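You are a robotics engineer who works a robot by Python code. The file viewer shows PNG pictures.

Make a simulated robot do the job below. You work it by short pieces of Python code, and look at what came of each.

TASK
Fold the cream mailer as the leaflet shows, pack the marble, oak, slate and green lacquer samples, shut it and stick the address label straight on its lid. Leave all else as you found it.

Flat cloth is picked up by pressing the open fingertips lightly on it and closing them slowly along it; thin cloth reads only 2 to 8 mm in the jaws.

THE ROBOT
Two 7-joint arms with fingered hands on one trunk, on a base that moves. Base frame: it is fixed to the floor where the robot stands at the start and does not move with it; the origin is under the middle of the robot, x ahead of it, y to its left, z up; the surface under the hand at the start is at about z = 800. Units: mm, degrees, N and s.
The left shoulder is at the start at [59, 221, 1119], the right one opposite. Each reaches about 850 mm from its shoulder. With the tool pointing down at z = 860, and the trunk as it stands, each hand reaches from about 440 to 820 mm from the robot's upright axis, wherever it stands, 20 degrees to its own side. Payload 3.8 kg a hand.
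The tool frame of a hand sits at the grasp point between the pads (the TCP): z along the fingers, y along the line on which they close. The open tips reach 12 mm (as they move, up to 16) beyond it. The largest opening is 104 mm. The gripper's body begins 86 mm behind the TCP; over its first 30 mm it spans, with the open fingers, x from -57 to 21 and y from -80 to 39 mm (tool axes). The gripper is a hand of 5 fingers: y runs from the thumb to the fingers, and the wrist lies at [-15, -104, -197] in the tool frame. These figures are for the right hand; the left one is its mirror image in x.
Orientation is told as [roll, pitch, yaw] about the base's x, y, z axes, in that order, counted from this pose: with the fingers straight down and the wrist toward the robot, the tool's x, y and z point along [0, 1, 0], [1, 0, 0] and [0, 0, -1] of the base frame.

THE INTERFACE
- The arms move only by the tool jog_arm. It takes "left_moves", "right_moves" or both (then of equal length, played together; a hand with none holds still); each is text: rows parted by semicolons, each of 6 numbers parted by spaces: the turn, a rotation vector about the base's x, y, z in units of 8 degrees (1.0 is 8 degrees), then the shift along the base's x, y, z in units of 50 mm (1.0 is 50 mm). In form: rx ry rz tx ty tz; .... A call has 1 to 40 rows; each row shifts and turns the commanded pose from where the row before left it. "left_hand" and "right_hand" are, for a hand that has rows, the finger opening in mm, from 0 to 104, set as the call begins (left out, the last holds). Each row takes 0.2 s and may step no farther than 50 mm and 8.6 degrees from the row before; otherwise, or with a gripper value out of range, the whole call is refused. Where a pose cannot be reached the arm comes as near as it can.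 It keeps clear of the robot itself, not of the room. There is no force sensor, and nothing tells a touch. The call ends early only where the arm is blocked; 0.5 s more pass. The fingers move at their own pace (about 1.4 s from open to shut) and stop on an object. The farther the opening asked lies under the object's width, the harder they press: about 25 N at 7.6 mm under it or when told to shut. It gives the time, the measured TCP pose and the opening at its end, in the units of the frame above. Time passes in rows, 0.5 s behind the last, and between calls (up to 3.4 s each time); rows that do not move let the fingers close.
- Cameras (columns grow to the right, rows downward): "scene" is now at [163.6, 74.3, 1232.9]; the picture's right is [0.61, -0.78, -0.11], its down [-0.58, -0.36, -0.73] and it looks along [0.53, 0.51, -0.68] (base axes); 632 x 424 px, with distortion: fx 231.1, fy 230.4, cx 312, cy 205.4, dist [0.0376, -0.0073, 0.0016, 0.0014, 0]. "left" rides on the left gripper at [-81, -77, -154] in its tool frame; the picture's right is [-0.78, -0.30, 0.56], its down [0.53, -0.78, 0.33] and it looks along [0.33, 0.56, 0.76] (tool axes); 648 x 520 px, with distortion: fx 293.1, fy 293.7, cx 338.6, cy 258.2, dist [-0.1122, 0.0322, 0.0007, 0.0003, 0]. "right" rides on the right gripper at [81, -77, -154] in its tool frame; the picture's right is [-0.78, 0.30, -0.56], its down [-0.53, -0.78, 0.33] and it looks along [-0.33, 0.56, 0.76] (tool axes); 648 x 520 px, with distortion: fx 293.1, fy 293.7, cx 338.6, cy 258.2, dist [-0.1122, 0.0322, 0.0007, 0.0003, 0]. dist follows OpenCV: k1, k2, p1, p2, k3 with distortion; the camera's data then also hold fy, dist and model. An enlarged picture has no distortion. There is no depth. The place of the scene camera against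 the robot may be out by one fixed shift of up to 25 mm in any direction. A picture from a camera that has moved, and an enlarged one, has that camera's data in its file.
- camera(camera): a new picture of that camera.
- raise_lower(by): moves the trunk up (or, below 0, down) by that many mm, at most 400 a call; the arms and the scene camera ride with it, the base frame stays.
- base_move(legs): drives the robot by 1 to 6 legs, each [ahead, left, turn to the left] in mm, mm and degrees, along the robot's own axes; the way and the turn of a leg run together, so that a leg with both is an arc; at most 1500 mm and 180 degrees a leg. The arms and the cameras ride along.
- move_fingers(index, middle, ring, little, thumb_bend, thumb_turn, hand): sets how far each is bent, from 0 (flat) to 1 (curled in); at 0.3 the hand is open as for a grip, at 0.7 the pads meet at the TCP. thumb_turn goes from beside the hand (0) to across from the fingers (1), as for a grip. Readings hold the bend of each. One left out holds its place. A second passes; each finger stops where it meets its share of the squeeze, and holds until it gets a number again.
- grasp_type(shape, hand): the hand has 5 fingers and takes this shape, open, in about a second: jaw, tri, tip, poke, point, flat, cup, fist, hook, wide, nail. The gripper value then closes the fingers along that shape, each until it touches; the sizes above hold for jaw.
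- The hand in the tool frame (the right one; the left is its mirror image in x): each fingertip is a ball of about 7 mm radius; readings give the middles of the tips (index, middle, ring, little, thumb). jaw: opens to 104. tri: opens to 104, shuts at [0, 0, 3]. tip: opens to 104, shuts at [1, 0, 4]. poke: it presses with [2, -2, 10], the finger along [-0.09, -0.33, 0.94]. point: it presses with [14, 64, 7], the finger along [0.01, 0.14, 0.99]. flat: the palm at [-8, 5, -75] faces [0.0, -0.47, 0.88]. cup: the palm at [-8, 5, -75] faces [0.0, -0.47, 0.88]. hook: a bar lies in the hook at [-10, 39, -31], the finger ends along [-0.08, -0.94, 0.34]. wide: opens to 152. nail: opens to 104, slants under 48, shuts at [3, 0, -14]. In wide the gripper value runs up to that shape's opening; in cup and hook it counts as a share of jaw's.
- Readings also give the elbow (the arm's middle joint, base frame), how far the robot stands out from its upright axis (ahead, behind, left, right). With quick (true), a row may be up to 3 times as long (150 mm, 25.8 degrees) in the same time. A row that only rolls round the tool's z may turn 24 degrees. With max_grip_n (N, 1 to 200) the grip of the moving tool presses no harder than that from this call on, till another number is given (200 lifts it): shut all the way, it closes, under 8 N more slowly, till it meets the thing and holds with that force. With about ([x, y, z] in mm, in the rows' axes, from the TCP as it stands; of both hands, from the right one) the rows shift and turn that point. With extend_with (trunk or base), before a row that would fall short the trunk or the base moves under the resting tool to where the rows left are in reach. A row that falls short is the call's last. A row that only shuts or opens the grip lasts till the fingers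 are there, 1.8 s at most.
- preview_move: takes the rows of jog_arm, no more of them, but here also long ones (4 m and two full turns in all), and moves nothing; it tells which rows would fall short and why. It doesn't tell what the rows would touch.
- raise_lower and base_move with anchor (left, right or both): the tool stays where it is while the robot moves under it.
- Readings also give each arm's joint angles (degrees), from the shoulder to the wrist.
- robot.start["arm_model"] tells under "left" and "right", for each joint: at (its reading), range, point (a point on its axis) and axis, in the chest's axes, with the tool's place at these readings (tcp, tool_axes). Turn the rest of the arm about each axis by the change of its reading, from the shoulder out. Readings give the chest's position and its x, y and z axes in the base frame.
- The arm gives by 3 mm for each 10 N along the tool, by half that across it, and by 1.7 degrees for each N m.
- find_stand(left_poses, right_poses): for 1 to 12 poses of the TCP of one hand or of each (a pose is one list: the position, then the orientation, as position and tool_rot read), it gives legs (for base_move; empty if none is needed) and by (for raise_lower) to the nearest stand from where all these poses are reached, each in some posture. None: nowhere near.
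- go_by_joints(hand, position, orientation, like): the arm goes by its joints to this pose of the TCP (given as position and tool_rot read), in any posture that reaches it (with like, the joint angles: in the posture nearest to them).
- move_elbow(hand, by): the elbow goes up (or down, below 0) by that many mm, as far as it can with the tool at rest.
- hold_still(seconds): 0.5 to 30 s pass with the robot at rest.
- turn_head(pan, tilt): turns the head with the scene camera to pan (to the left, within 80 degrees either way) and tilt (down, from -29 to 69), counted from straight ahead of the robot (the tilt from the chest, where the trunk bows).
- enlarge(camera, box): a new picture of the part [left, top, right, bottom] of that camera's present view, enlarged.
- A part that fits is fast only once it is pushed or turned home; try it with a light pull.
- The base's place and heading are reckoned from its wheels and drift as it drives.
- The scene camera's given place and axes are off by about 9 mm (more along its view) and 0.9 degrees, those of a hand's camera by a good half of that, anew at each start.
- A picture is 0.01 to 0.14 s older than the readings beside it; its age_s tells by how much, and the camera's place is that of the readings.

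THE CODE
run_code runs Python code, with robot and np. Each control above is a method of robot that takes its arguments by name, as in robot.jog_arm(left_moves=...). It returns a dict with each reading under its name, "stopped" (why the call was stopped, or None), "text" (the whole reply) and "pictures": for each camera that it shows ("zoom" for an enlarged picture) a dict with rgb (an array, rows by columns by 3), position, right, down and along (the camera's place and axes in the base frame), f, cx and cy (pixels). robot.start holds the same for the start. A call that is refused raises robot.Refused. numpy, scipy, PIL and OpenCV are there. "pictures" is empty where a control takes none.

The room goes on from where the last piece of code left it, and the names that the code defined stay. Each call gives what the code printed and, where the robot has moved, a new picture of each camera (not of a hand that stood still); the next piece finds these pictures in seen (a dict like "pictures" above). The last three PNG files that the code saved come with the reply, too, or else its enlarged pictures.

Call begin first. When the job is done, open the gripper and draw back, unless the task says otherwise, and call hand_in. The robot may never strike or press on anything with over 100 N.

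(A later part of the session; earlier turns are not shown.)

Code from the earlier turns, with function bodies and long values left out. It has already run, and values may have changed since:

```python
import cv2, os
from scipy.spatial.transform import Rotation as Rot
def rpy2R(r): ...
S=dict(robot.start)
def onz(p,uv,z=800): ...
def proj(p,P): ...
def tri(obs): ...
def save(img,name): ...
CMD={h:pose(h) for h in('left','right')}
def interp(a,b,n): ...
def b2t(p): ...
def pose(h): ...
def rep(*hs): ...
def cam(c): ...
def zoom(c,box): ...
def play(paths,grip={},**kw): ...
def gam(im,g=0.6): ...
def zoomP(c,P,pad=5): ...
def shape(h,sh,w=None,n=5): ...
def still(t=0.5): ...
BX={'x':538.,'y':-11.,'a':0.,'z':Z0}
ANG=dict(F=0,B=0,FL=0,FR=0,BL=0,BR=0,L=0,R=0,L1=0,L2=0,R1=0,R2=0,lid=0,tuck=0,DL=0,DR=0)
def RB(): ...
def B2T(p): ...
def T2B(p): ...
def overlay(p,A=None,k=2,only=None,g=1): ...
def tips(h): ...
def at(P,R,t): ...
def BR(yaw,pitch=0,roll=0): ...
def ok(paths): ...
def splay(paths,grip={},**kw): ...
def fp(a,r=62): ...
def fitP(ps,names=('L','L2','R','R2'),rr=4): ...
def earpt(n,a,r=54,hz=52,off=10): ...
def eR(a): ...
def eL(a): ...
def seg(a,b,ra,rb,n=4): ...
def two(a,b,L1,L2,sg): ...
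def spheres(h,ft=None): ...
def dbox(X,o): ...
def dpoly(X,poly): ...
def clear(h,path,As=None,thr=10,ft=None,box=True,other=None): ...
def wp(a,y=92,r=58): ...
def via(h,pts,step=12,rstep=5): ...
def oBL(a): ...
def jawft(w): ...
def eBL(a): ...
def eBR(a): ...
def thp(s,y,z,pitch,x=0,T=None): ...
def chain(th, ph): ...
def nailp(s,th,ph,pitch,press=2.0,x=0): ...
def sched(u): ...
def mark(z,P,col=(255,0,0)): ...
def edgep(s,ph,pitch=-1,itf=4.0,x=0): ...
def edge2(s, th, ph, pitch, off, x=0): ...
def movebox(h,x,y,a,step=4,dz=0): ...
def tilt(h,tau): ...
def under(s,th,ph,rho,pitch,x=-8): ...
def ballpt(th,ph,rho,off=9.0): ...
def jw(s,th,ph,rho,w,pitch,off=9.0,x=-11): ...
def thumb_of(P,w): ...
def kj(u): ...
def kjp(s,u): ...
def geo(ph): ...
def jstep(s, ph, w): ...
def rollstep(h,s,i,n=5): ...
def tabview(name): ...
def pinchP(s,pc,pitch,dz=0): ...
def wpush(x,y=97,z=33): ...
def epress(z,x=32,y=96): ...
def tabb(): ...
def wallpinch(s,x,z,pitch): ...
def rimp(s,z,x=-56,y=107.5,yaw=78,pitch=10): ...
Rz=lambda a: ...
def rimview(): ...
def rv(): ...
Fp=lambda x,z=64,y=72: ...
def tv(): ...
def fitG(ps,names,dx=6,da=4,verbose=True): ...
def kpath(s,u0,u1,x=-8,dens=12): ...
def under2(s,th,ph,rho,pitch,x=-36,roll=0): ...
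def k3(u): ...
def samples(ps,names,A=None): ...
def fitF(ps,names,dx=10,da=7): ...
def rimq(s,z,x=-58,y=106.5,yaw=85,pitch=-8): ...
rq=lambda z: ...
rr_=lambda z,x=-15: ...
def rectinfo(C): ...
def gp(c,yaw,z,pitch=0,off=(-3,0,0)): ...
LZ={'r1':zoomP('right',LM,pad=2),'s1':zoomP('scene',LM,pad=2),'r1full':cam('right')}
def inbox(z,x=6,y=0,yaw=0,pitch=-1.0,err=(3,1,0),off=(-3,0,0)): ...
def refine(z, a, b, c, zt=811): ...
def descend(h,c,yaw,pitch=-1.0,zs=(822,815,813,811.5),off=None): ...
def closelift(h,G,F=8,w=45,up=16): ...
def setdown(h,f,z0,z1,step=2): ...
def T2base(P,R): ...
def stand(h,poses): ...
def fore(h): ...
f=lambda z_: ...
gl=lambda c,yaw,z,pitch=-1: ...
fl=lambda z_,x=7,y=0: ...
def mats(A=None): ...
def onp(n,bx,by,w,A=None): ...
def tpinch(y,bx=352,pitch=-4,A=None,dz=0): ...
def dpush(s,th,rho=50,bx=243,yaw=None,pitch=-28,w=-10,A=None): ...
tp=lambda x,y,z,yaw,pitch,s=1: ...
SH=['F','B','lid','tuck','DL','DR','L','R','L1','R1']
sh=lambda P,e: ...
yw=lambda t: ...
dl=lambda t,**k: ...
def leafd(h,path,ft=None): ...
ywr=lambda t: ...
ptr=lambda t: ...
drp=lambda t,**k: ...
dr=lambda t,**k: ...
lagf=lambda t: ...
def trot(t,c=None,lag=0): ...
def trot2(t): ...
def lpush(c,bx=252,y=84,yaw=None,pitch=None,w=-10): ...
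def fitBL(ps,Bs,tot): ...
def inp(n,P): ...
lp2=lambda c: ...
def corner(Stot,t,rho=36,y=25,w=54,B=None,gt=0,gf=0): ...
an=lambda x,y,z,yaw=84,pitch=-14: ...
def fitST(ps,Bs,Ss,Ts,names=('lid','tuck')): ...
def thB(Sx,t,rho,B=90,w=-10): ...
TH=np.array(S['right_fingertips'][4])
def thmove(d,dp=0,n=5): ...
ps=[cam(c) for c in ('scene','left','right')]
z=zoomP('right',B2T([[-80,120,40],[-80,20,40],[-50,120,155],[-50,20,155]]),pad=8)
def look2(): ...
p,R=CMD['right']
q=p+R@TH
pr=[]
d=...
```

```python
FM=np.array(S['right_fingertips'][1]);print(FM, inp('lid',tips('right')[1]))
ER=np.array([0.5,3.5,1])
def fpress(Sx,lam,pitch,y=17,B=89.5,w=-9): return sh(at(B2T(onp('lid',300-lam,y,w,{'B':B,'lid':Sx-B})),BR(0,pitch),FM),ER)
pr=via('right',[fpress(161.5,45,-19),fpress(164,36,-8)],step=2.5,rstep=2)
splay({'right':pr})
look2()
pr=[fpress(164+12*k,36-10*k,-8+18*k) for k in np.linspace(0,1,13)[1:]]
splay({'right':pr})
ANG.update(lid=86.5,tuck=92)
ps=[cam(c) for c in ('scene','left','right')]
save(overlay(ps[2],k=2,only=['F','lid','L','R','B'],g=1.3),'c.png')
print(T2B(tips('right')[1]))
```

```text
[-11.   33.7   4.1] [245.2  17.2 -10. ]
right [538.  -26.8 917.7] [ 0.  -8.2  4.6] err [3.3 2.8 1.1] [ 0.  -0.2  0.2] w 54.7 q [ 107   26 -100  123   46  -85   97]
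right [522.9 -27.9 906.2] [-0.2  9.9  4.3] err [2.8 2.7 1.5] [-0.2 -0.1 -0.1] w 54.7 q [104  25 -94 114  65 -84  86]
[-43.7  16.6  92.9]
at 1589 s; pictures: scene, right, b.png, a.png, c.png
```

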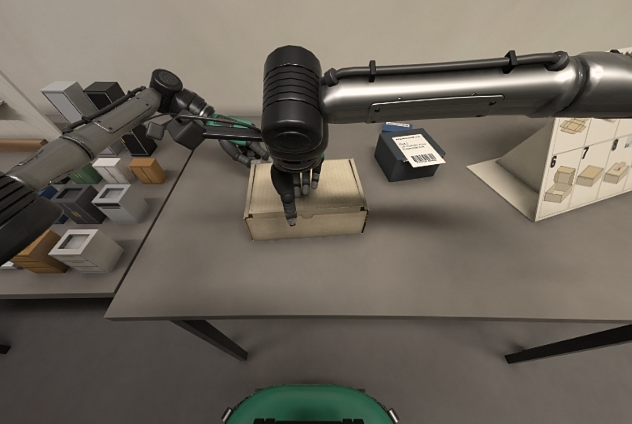

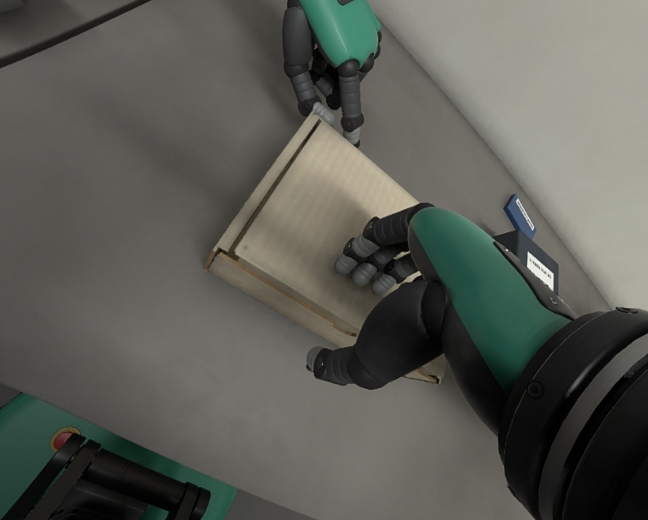

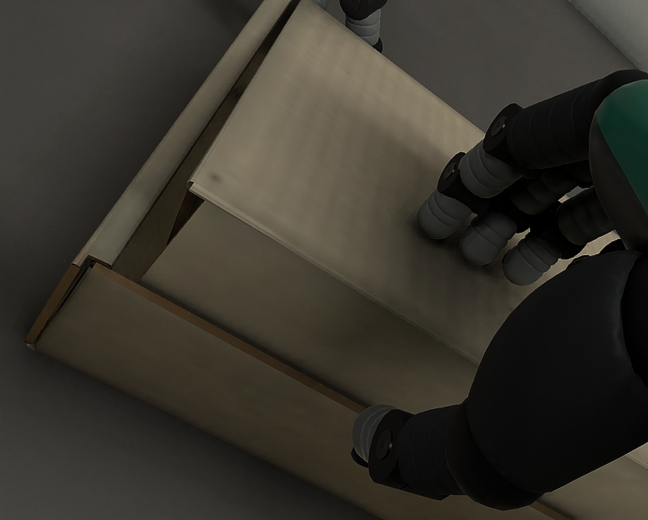

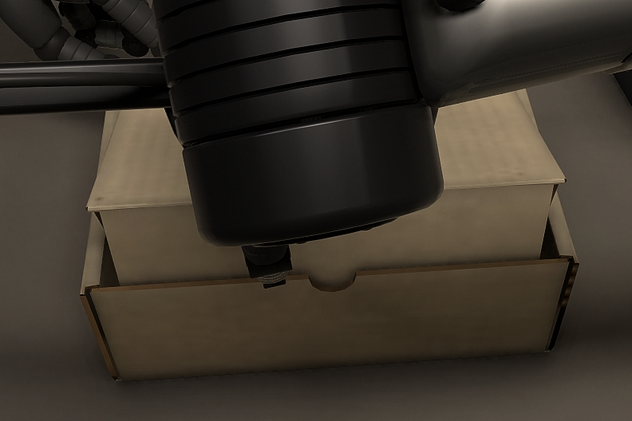

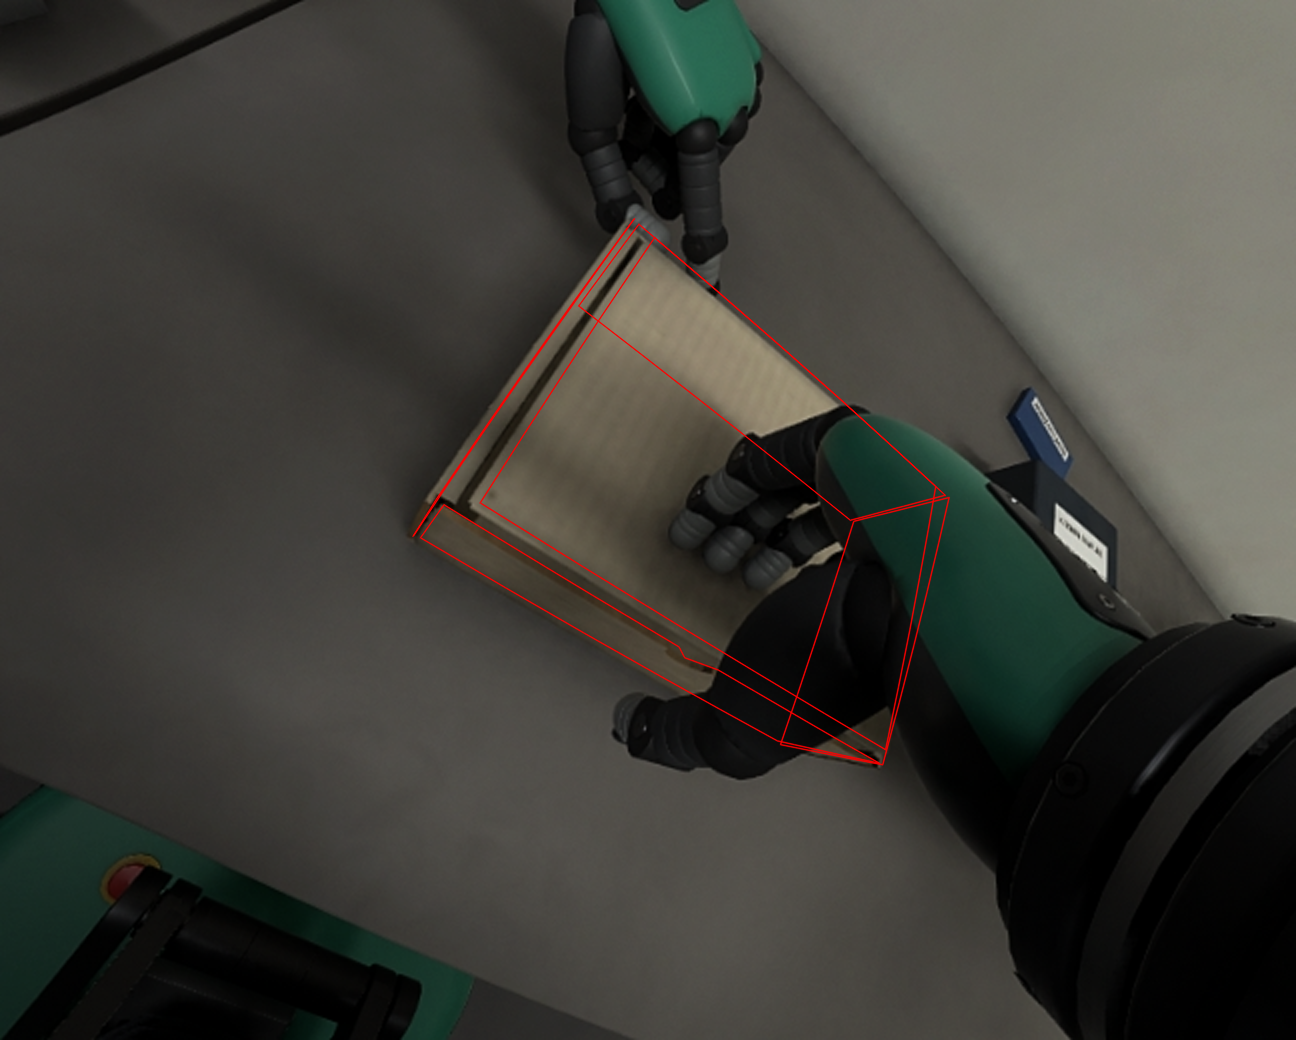

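```python
p,R=CMD['right']
splay({'right':interp(CMD['right'],(p+[-1,0,-11],R),8)})
print(T2B(tips('right')[1]))
save(gam(zoomP('left',B2T([[-80,110,60],[-80,-110,90],[80,110,60],[80,-110,90]]),pad=10)['rgb'],0.9),'b.png')
save(zoomP('scene',B2T([[-90,125,0],[-90,-125,0],[80,125,90],[80,-125,90]]))['rgb'],'a.png')
```

```text
right [520.6 -28.  894.8] [-0.2  9.9  4.3] err [1.4 2.7 1.1] [-0.2 -0.1 -0.1] w 54.5 q [104  25 -96 114  64 -83  87]
[-46.   16.7  81.5]
at 1591 s; pictures: scene, right, b.png, a.png
```

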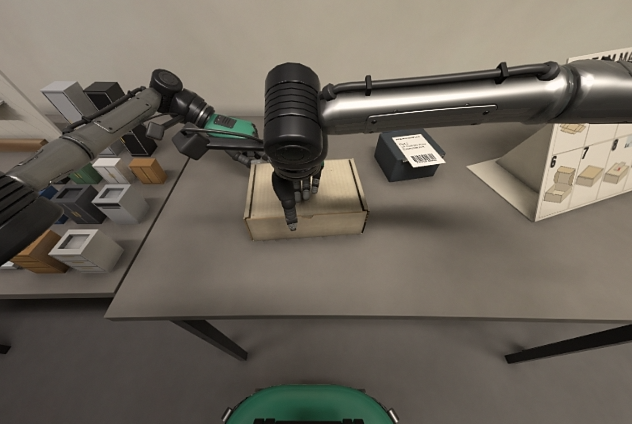

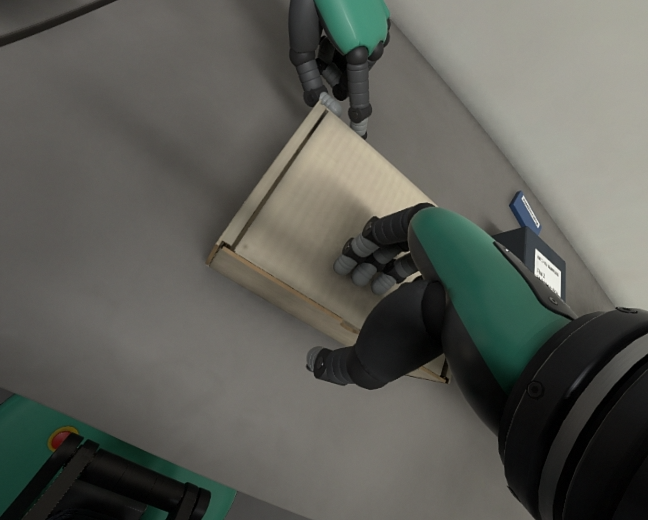

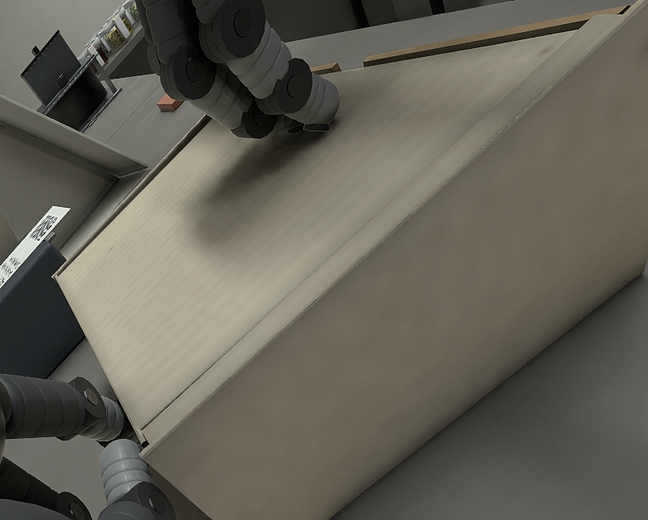

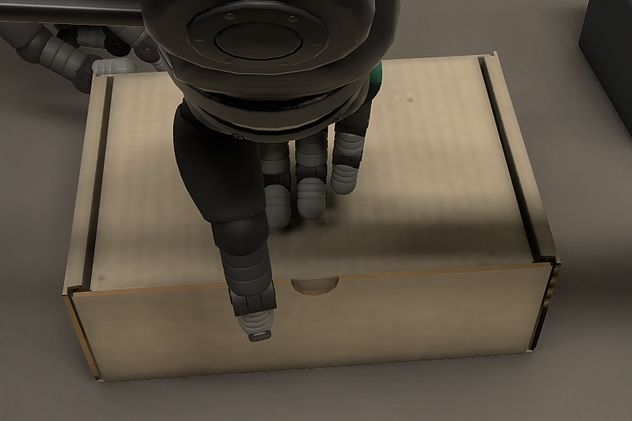

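```python
p,R=CMD['right']
splay({'right':interp(CMD['right'],(p+[0,0,12],R),8)+interp((p+[0,0,12],R),(p+[0,0,45],R),4)})
za=zoomP('left',B2T([[-80,110,60],[-80,-110,90],[80,110,60],[80,-110,90]]),pad=10)
still(6)
zb=zoomP('left',B2T([[-80,110,60],[-80,-110,90],[80,110,60],[80,-110,90]]),pad=10)
save(gam(za['rgb'],0.9),'a.png');save(gam(zb['rgb'],0.9),'b.png')
```

```text
right [520.7 -28.2 939. ] [-0.3  9.9  4.3] err [1.5 2.4 0.3] [-0.3 -0.1 -0. ] w 54.7 q [107  25 -91 114  69 -87  85]
at 1600 s; pictures: scene, right, a.png, b.png
```

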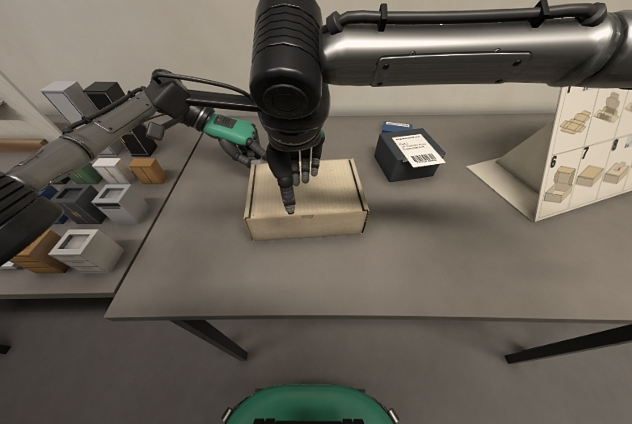

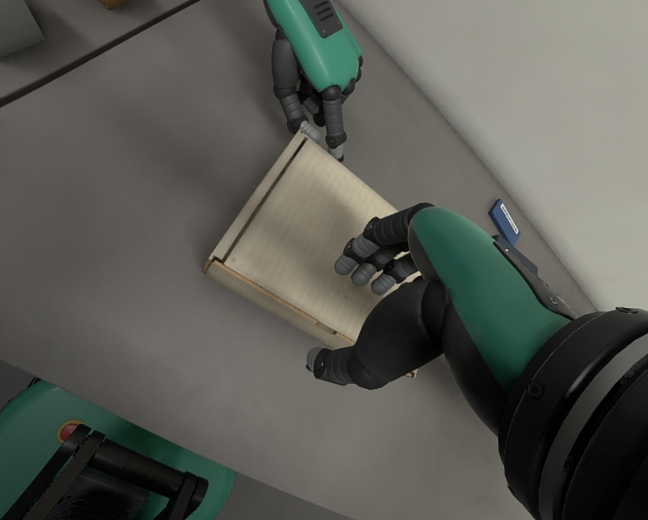

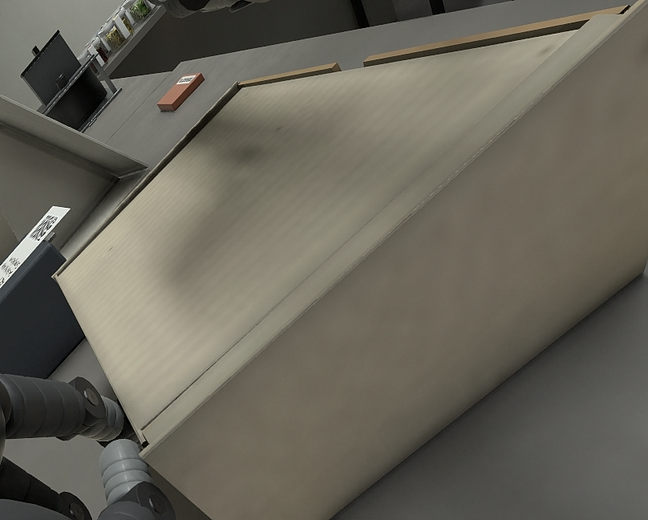

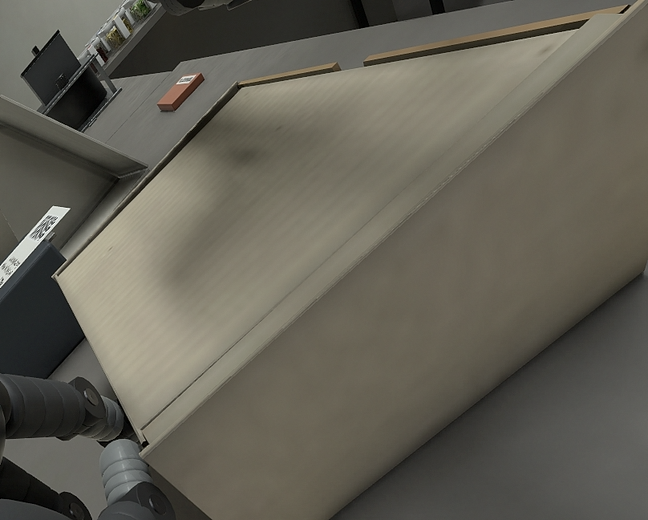

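```python
ANG.update(B=90,lid=91,tuck=90)
pl=via('left',[an(105,70,55,98),an(105,130,130,85),tp(10,190,190,70,-18,1)],step=18)
clear('left',pl,thr=20)
splay({'left':pl})
pr=via('right',[(np.array([530,-100,1000.]),rpy2R([0,0,5])),(np.array([590,-310,975.]),rpy2R([0,-25,10]))],step=25)
clear('right',pr,thr=30);leafd('right',pr)
splay({'right':pr})
z=zoom('scene',[535,150,632,215]);save(z['rgb'],'a.png')
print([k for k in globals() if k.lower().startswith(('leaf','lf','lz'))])
```

```text
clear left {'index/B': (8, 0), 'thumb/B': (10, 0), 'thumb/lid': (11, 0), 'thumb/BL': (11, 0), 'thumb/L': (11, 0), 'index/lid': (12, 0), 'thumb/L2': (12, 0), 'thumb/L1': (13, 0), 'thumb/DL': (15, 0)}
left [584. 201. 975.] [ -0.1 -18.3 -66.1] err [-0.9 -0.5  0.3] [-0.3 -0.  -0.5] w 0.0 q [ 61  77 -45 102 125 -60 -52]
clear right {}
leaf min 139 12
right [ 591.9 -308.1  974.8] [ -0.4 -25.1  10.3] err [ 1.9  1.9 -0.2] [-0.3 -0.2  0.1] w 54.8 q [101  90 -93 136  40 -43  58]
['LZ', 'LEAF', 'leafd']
at 1607 s; pictures: scene, right, left, a.png
```

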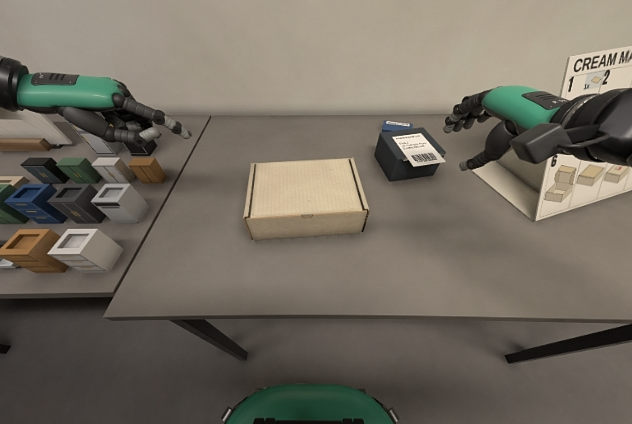

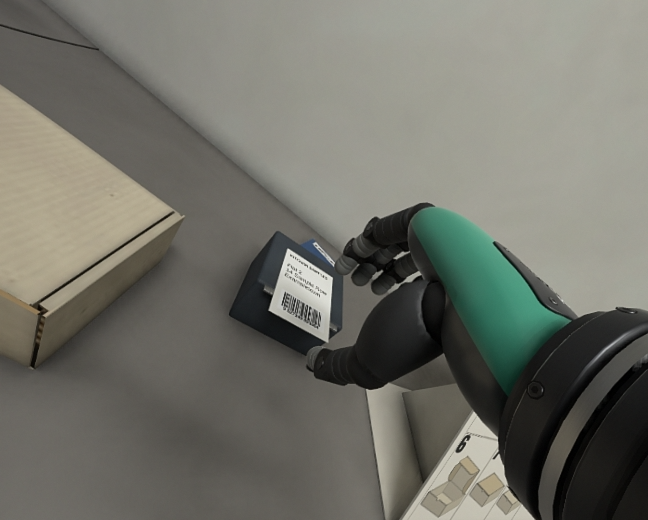

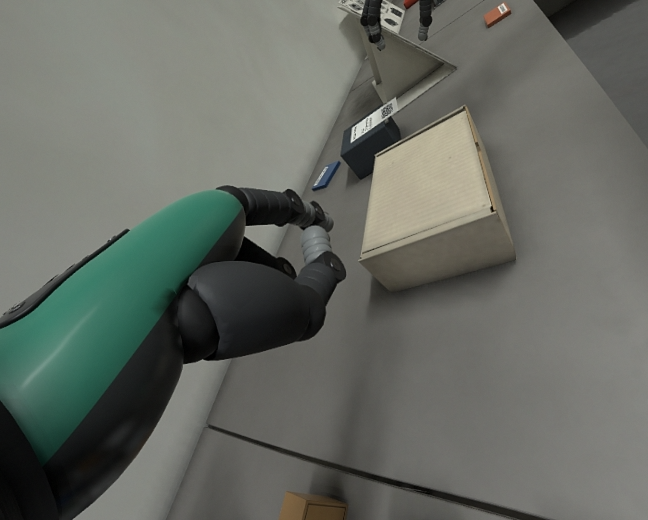

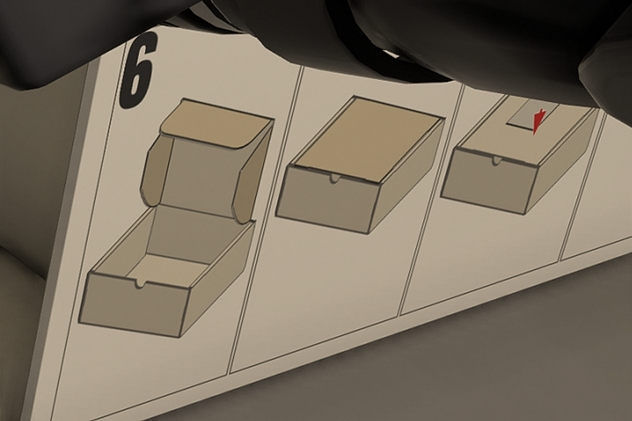

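```python
LZ['r5']=zoom('right',[222,222,352,362]);save(LZ['r5']['rgb'],'a.png')
LZ['l1']=zoom('left',[335,90,410,185]);save(LZ['l1']['rgb'],'b.png')
LZ['s2']=zoom('scene',[368,120,452,186])
splay({'right':via('right',[(np.array([600,-200,1090.]),rpy2R([0,-5,5]))],step=25)})
z=zoom('scene',[598,155,632,192]);save(z['rgb'],'c.png')
```

```text
right [ 603.9 -195.9 1090.2] [ 0.  -5.3  4.9] err [3.9 4.1 0.2] [ 0.  -0.3 -0.1] w 54.8 q [120  54 -85 115  74 -81  58]
at 1609 s; pictures: scene, right, a.png, b.png, c.png
```

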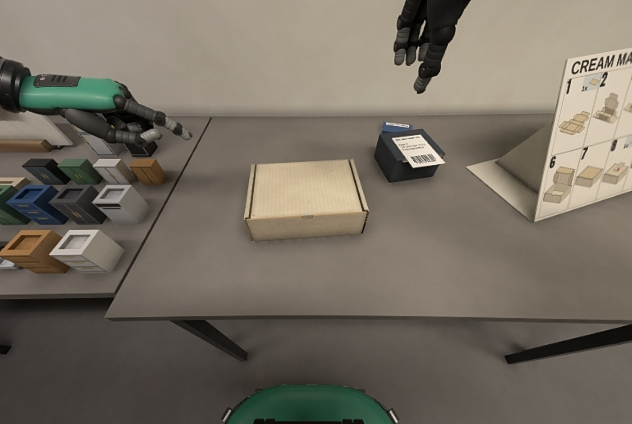

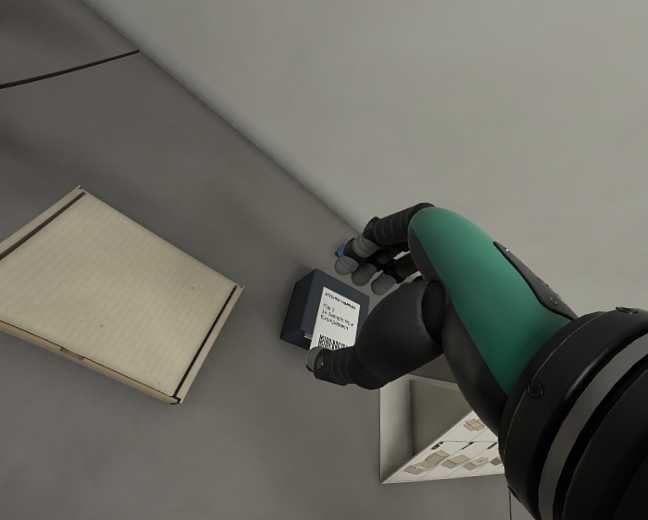

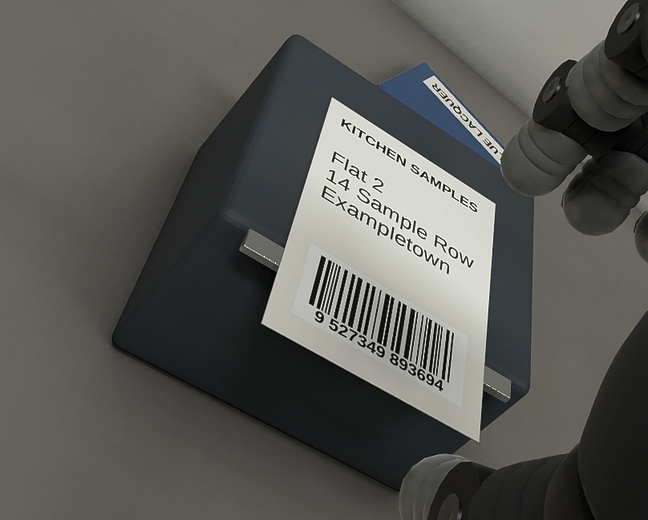

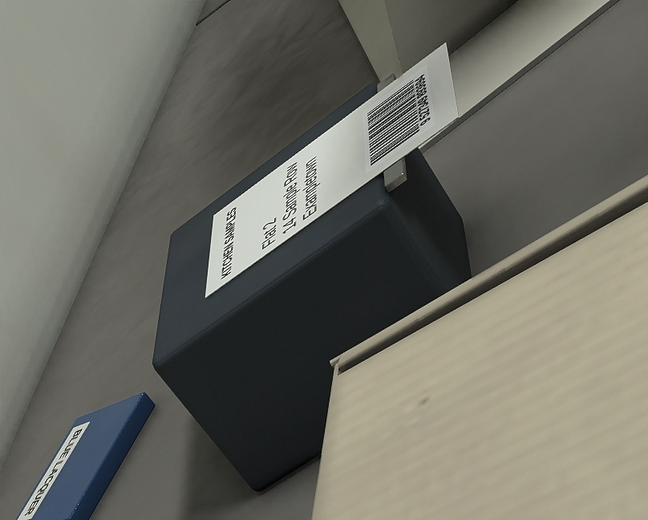

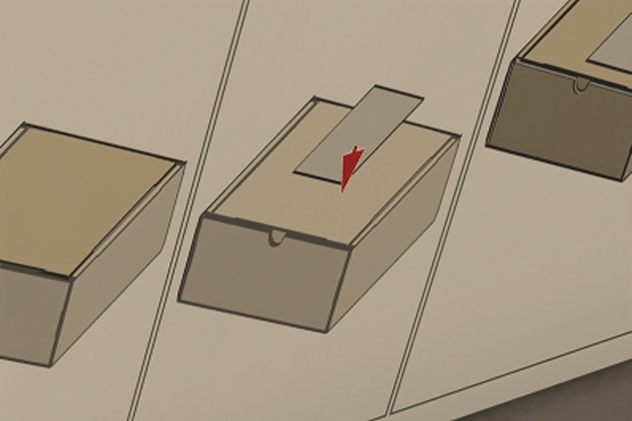

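```python
def refine(p,uv,w=5):
    g=cv2.cvtColor(p['rgb'],cv2.COLOR_RGB2GRAY).astype(np.float32)
    c=np.array([[uv]],np.float32);cv2.cornerSubPix(g,c,(w,w),(-1,-1),(3,40,0.01));return c[0,0].astype(float)
LC={'r5':dict(BL=(332,97),BR=(496,204),FR=(479,442),FL=(261,323)),'l1':dict(BL=(206,297),BR=(214,213),FR=(446,43),FL=(458,117)),
    'r2':dict(BL=(355,76),BR=(467,265),FR=(296,415),FL=(167,161))}
for k in('BL','BR','FR','FL'):
    print(k,tri([(LZ[n],LC[n][k]) for n in('r5','l1')]),tri([(LZ[n],LC[n][k]) for n in('r5','r2')]))
save(LZ['r4']['rgb'],'a.png');save(LZ['s2']['rgb'],'b.png');save(LZ['r3']['rgb'],'c.png')
```

```text
BL (array([ 767.1, -261.3,  875.4]), [0.8369807024066823, 0.8369807024067024]) (array([ 766. , -261.2,  877.8]), [0.6247983352934957, 0.6247983352934864])
BR (array([ 781.2, -335.9,  875.8]), [0.7533077545059212, 0.7533077545060242]) (array([ 779.2, -335.2,  878.6]), [0.6500150844008838, 0.6500150844008358])
FR (array([ 670.8, -357.6,  874.7]), [0.6678487145856529, 0.6678487145857984]) (array([ 669. , -356.3,  878. ]), [0.6102671232253883, 0.6102671232253731])
FL (array([ 656.2, -282.7,  875.1]), [0.31702877169080285, 0.31702877169047416]) (array([ 654.4, -282.3,  878.2]), [0.6964752800364352, 0.696475280036294])
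at 1609 s; pictures: a.png, b.png, c.png
```

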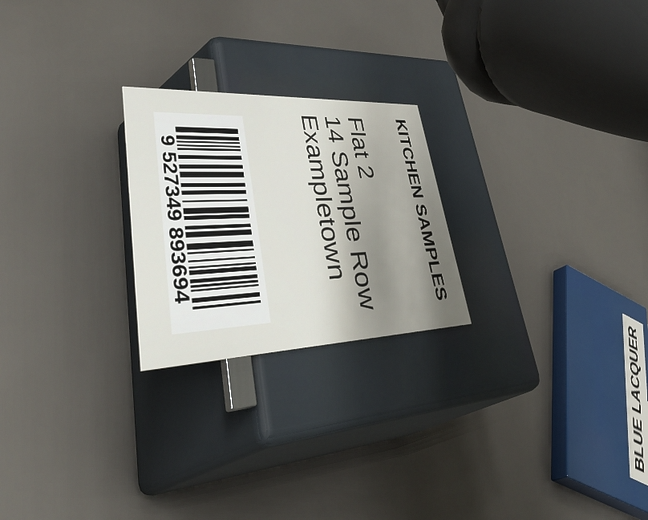

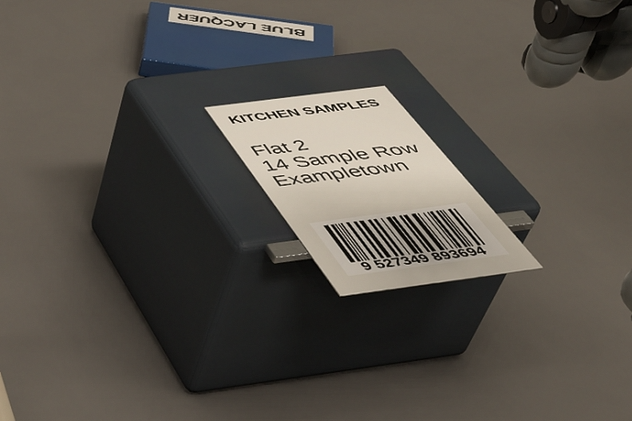

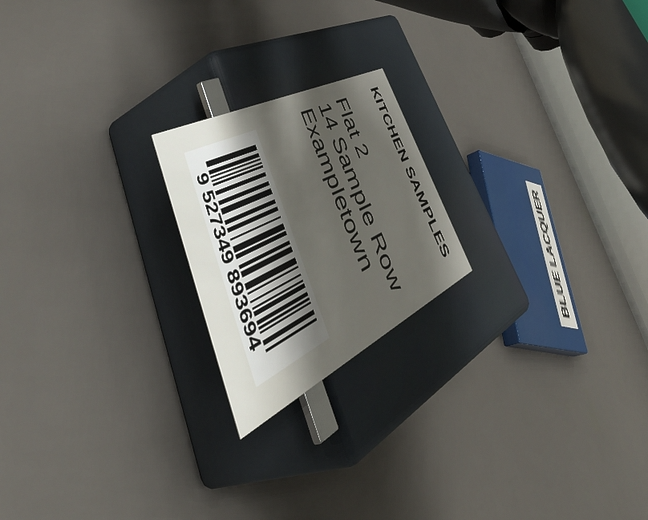

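```python
LF=np.array([663.3,-320.0,876.]);LA=11.0
Rl=Rot.from_euler('z',LA,degrees=True).as_matrix()
L2T=lambda q: LF+np.array(q,float)@Rl.T
T2L=lambda P: (np.array(P,float)-LF)@Rl
print('r4 label',T2L(onz(LZ['r4'],[(122,86),(416,105),(141,371),(471,323)],876)).round(1))
print('r4 bar',T2L(onz(LZ['r4'],[(193,58),(231,408),(213,60),(255,405)],875)).round(1))
print('r5 bar',T2L(onz(LZ['r5'],[(241,245),(509,397)],875)).round(1))
shape('right','tri',30);print(np.array(S['right_fingertips']))
def lg(x,z,pitch=-60,y=0): return at(L2T([x,y,z]),rpy2R([0,pitch,LA]),[0,0,3.])
pr=via('right',[(np.array([630,-290,1040.]),rpy2R([0,-30,10])),lg(-20,90)],step=25)
clear('right',pr,thr=30);leafd('right',pr)
splay({'right':pr});fore('right')
ok({'right':via('right',[lg(-20,0),lg(12,0)],step=20)})
```

```text
r4 label [[ -0.1  38.8   0. ]
 [113.7  38.3   0. ]
 [ -0.2 -37.5   0. ]
 [114.  -37.7   0. ]]
r4 bar [[ 24.6  50.4  -1. ]
 [ 24.  -49.1  -1. ]
 [ 31.7  50.2  -1. ]
 [ 31.1 -49.4  -1. ]]
r5 bar [[ 23.7  50.5  -1. ]
 [ 24.3 -49.3  -1. ]]
[[  7.9  22.    3.5]
 [ -8.9  21.8   3.9]
 [-24.4  -7.1 -55.4]
 [-36.3  -8.  -62.3]
 [ -0.3 -23.4   2.9]]
clear right {}
leaf min 121 12
right [ 644.1 -321.7  968.8] [ -0.4 -60.2  11.4] err [3.  2.7 1.3] [-0.2 -0.2  0.1] w 29.8 q [ 81  85 -98 125 -56 -42 133]
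elbow [ 184. -562. 1099.] wrist [ 428. -379.  977.] {'lid': 266, 'tuck': 269, 'DL': 447, 'DR': 269}
at 1615 s; pictures: scene, right
```

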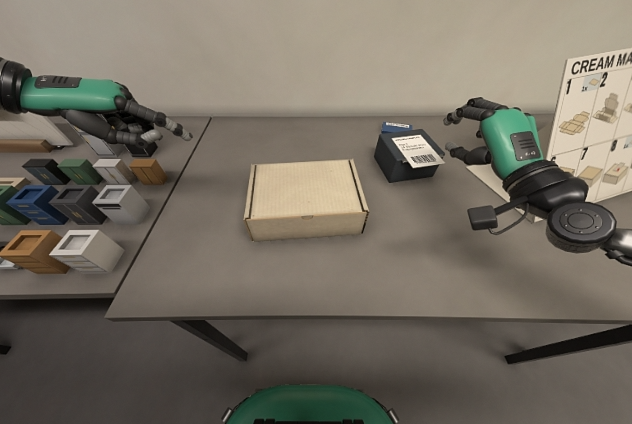

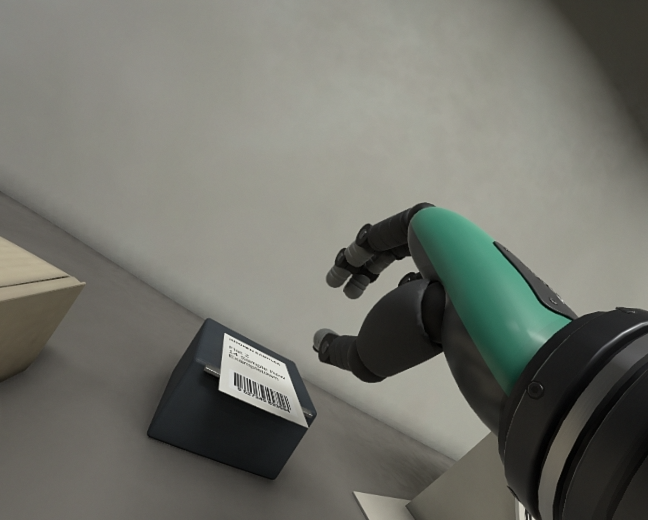

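```python
pl=via('left',[(np.array([560,70,965.]),rpy2R([0,-48,-80]))],step=25)
clear('left',pl,thr=30)
splay({'left':pl});fore('left')
p,R=pose('right');W=p+R@np.array([-15,-104,-197]);E=b2t(S['right_elbow'])
z=zoomP('left',np.array([W+[110,0,70],W+[-110,0,-130],p+[20,0,-100]]),pad=5)
im=gam(z['rgb'],0.8).copy()
for dz in range(0,-141,-20):
    uv=proj(z,np.array([W+[0,0,dz]]))[0];cv2.circle(im,(int(uv[0]),int(uv[1])),2,(255,0,0),-1);cv2.putText(im,str(dz),(int(uv[0])+5,int(uv[1])),0,0.35,(255,255,0),1)
save(im,'a.png')
```

```text
clear left {}
left [560.9  69.3 964.4] [  0.  -47.8 -80.2] err [ 0.9 -0.7 -0.6] [ 0.2  0.  -0.2] w 0.0 q [ 42  64 -38 104 149 -52 -82]
elbow [ 238.  422. 1011.] wrist [ 539.  284. 1020.] {'lid': 275, 'tuck': 281, 'DL': 275, 'DR': 460}
at 1617 s; pictures: scene, left, a.png
```

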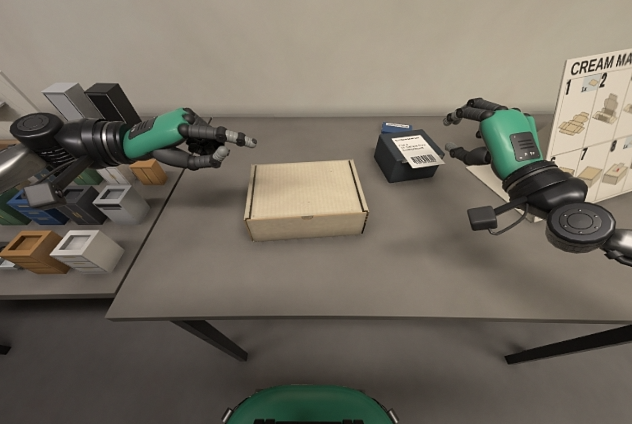

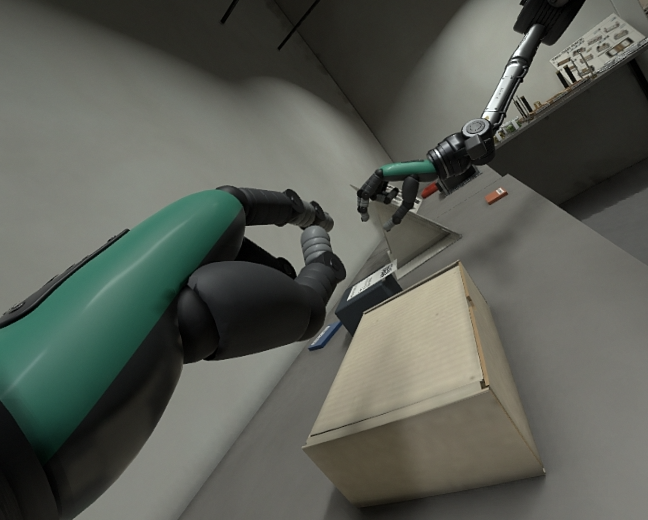

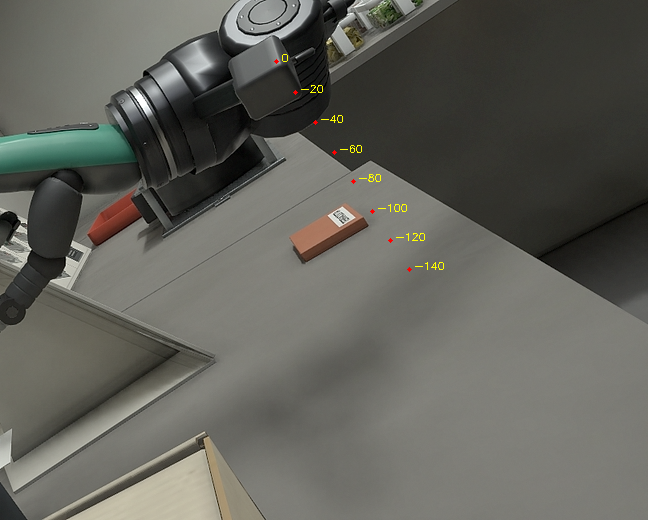

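```python
ER=np.array([3,2.5,1])
pr=via('right',[sh(lg(-25,40,-61),ER),sh(lg(-18,3,-61),ER)],step=12)
clear('right',pr,thr=25)
splay({'right':pr});fore('right')
LM=L2T([[-15,50,0],[-15,-50,0],[125,50,0],[125,-50,0],[-20,0,-30],[0,0,30]])
zr=zoomP('right',LM,pad=5);save(zr['rgb'],'a.png')
zl=zoomP('left',L2T([[-90,0,-50],[125,0,-50],[-90,0,70],[125,0,70]]),pad=3);save(gam(zl['rgb'],0.8),'b.png')
print(T2L(tips('right')).round(1))
```

```text
clear right {'middle/label': (10, 8), 'index/label': (11, 8)}
right [ 641.3 -324.4  879.3] [  0.2 -61.1  11.1] err [ 1.2  2.  -0.2] [ 0.1 -0.1  0.3] w 29.8 q [  77   77 -108  114  -70  -53  144]
elbow [ 220. -552. 1078.] wrist [ 426. -383.  883.] {'lid': 251, 'tuck': 254, 'DL': 439, 'DR': 254}
[[ -8.8   7.8  20.9]
 [ -8.5  -9.   20.5]
 [-74.3 -24.8  23.8]
 [-80.7 -36.7  26.3]
 [-31.2  -0.4 -18.6]]
at 1619 s; pictures: scene, right, a.png, b.png
```

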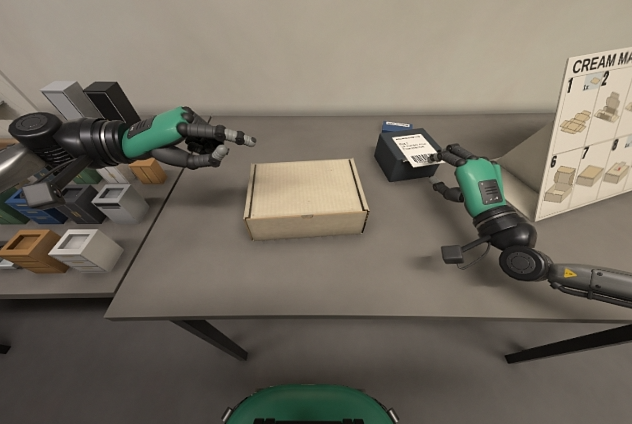

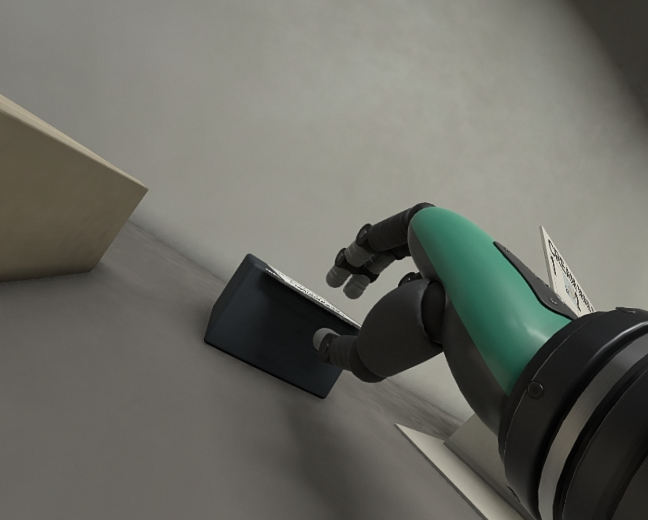

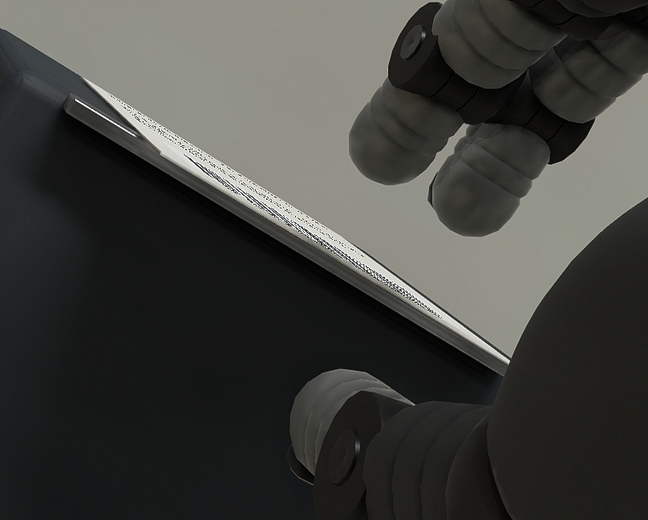

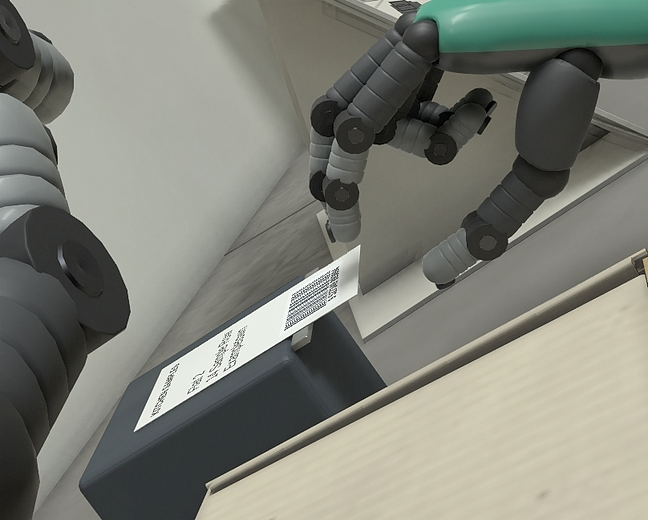

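```python
Lc=lambda: L2T([[0,38,0],[113,38,0],[113,-38,0],[0,-38,0]])
print(proj(zr,Lc()).round(1),proj(zr,Lc()+[0,0,1]).round(1)-proj(zr,Lc()).round(1))
print(proj(zr,tips('right')[[0,1,4]]).round(1))
print(proj(zl,Lc()).round(1),proj(zl,tips('right')[[0,1,4]]).round(1))
for k,uv in(('FL',(160,154)),('BL',(82,75))):
    P,e=tri([(zr,uv),(LZ['r5'],LC['r5'][k]),(LZ['l1'],LC['l1'][k])]);print(k,T2L(P).round(1),np.round(e,1))
```

```text
[[160.4 148.1]
 [ 79.7  72.6]
 [340.3 233.5]
 [533.5 375.7]] [[ 3.6 -5.5]
 [ 2.4 -3.7]
 [ 2.2 -3.4]
 [ 3.1 -5.1]]
[[407.3 142.2]
 [487.2 198. ]
 [357.2 440.1]]
[[356.5 300.6]
 [134.1 437.8]
 [162.1 374.6]
 [359.5 250. ]] [[347.1 228.1]
 [347.9 219.5]
 [445.4 269.6]]
FL [ 0.2 37.7 -0.9] [0.2 0.3 0.4]
BL [113.1  37.6  -0.5] [0.4 0.7 1. ]
at 1619 s; pictures: none, as the robot has not moved
```

```python
p,R=CMD['right']
splay({'right':interp(CMD['right'],(p+Rl@[31,0,-1.7],R),6)})
print(T2L(tips('right'))[[0,1,4]].round(1))
play({'right':[CMD['right']]*10},{'right':0},max_grip_n=6);rep('right')
print(T2L(tips('right'))[[0,1,4]].round(1))
zr=zoomP('right',LM,pad=5);save(zr['rgb'],'a.png')
zl=zoomP('left',L2T([[-90,0,-50],[125,0,-50],[-90,0,70],[125,0,70]]),pad=3);save(gam(zl['rgb'],0.8),'b.png')
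```

```text
right [ 672.7 -318.   875.6] [  0.2 -61.1  11.1] err [ 2.2  2.5 -2.2] [ 0.1 -0.1  0.3] w 29.8 q [  78   72 -106  109  -68  -51  144]
[[ 23.3   8.1  17.2]
 [ 23.6  -8.7  16.8]
 [  0.9  -0.1 -22.3]]
right [ 674.3 -318.   879. ] [ -0.  -61.5  10.9] err [3.8 2.5 1.2] [ 0.1 -0.5 -0.1] w 0.4 q [  77   72 -106  109  -68  -52  144]
[[16.8  9.7  6. ]
 [17.8 -9.   6.4]
 [ 8.7 -0.  -6.7]]
at 1624 s; pictures: scene, right, a.png, b.png
```

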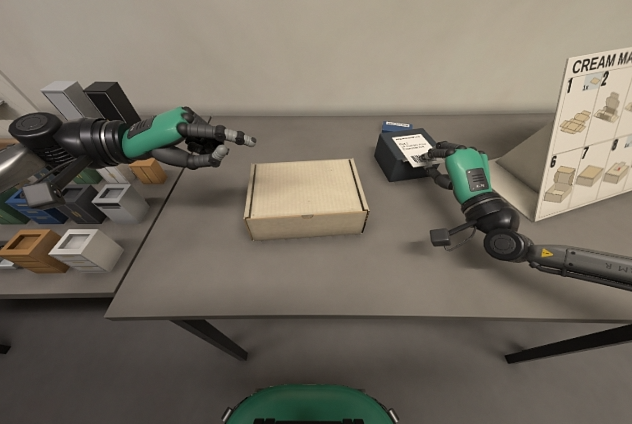

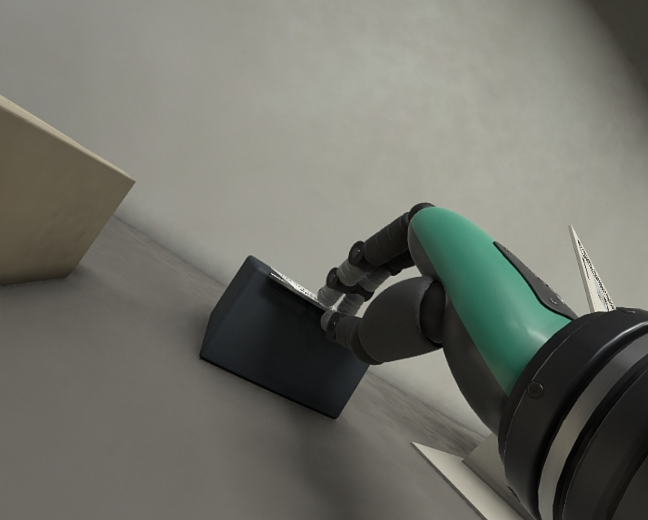

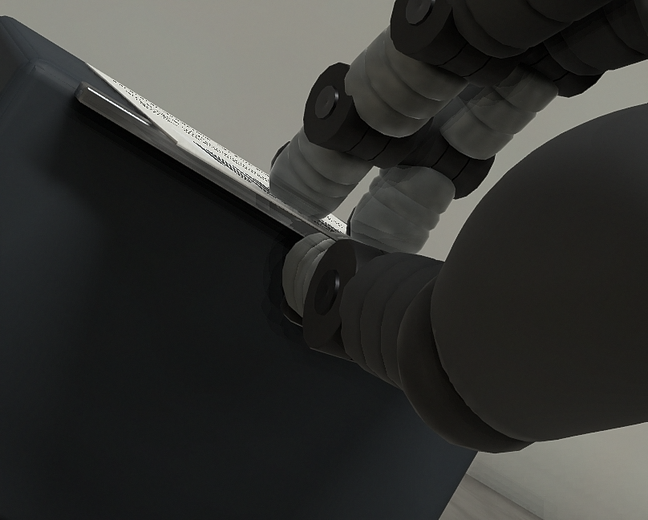

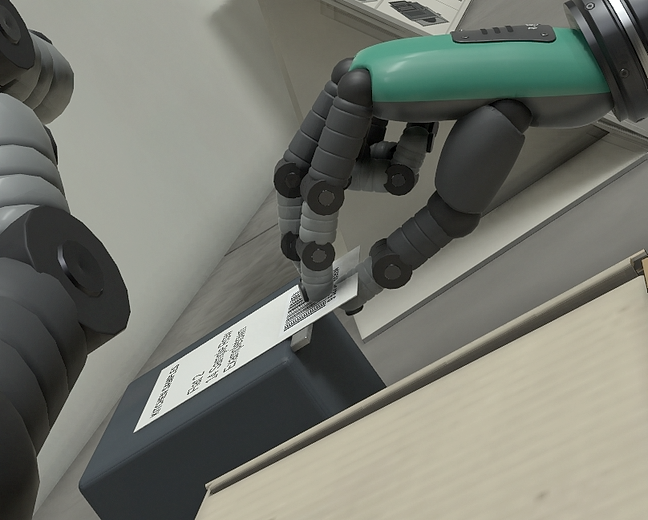

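```python
p,R=CMD['right']
splay({'right':interp(CMD['right'],(p+Rl@[-8,0,7],R),8)})
print(T2L(tips('right'))[[0,1,4]].round(1))
def look3():
    global zr,zl
    zr=zoomP('right',LM,pad=5);save(zr['rgb'],'a.png')
    zl=zoomP('left',L2T([[-90,0,-50],[125,0,-50],[-90,0,70],[125,0,70]]),pad=3);save(gam(zl['rgb'],0.8),'b.png')
look3()
```

```text
right [ 664.9 -319.3  884.4] [  0.1 -61.3  11. ] err [ 2.3  2.7 -0.4] [ 0.1 -0.3  0.1] w 0.4 q [  78   74 -106  111  -68  -51  144]
[[ 7.3 10.2 11.4]
 [ 7.6 -8.1 10.6]
 [-1.1  0.3 -0.2]]
at 1626 s; pictures: scene, right, a.png, b.png
```

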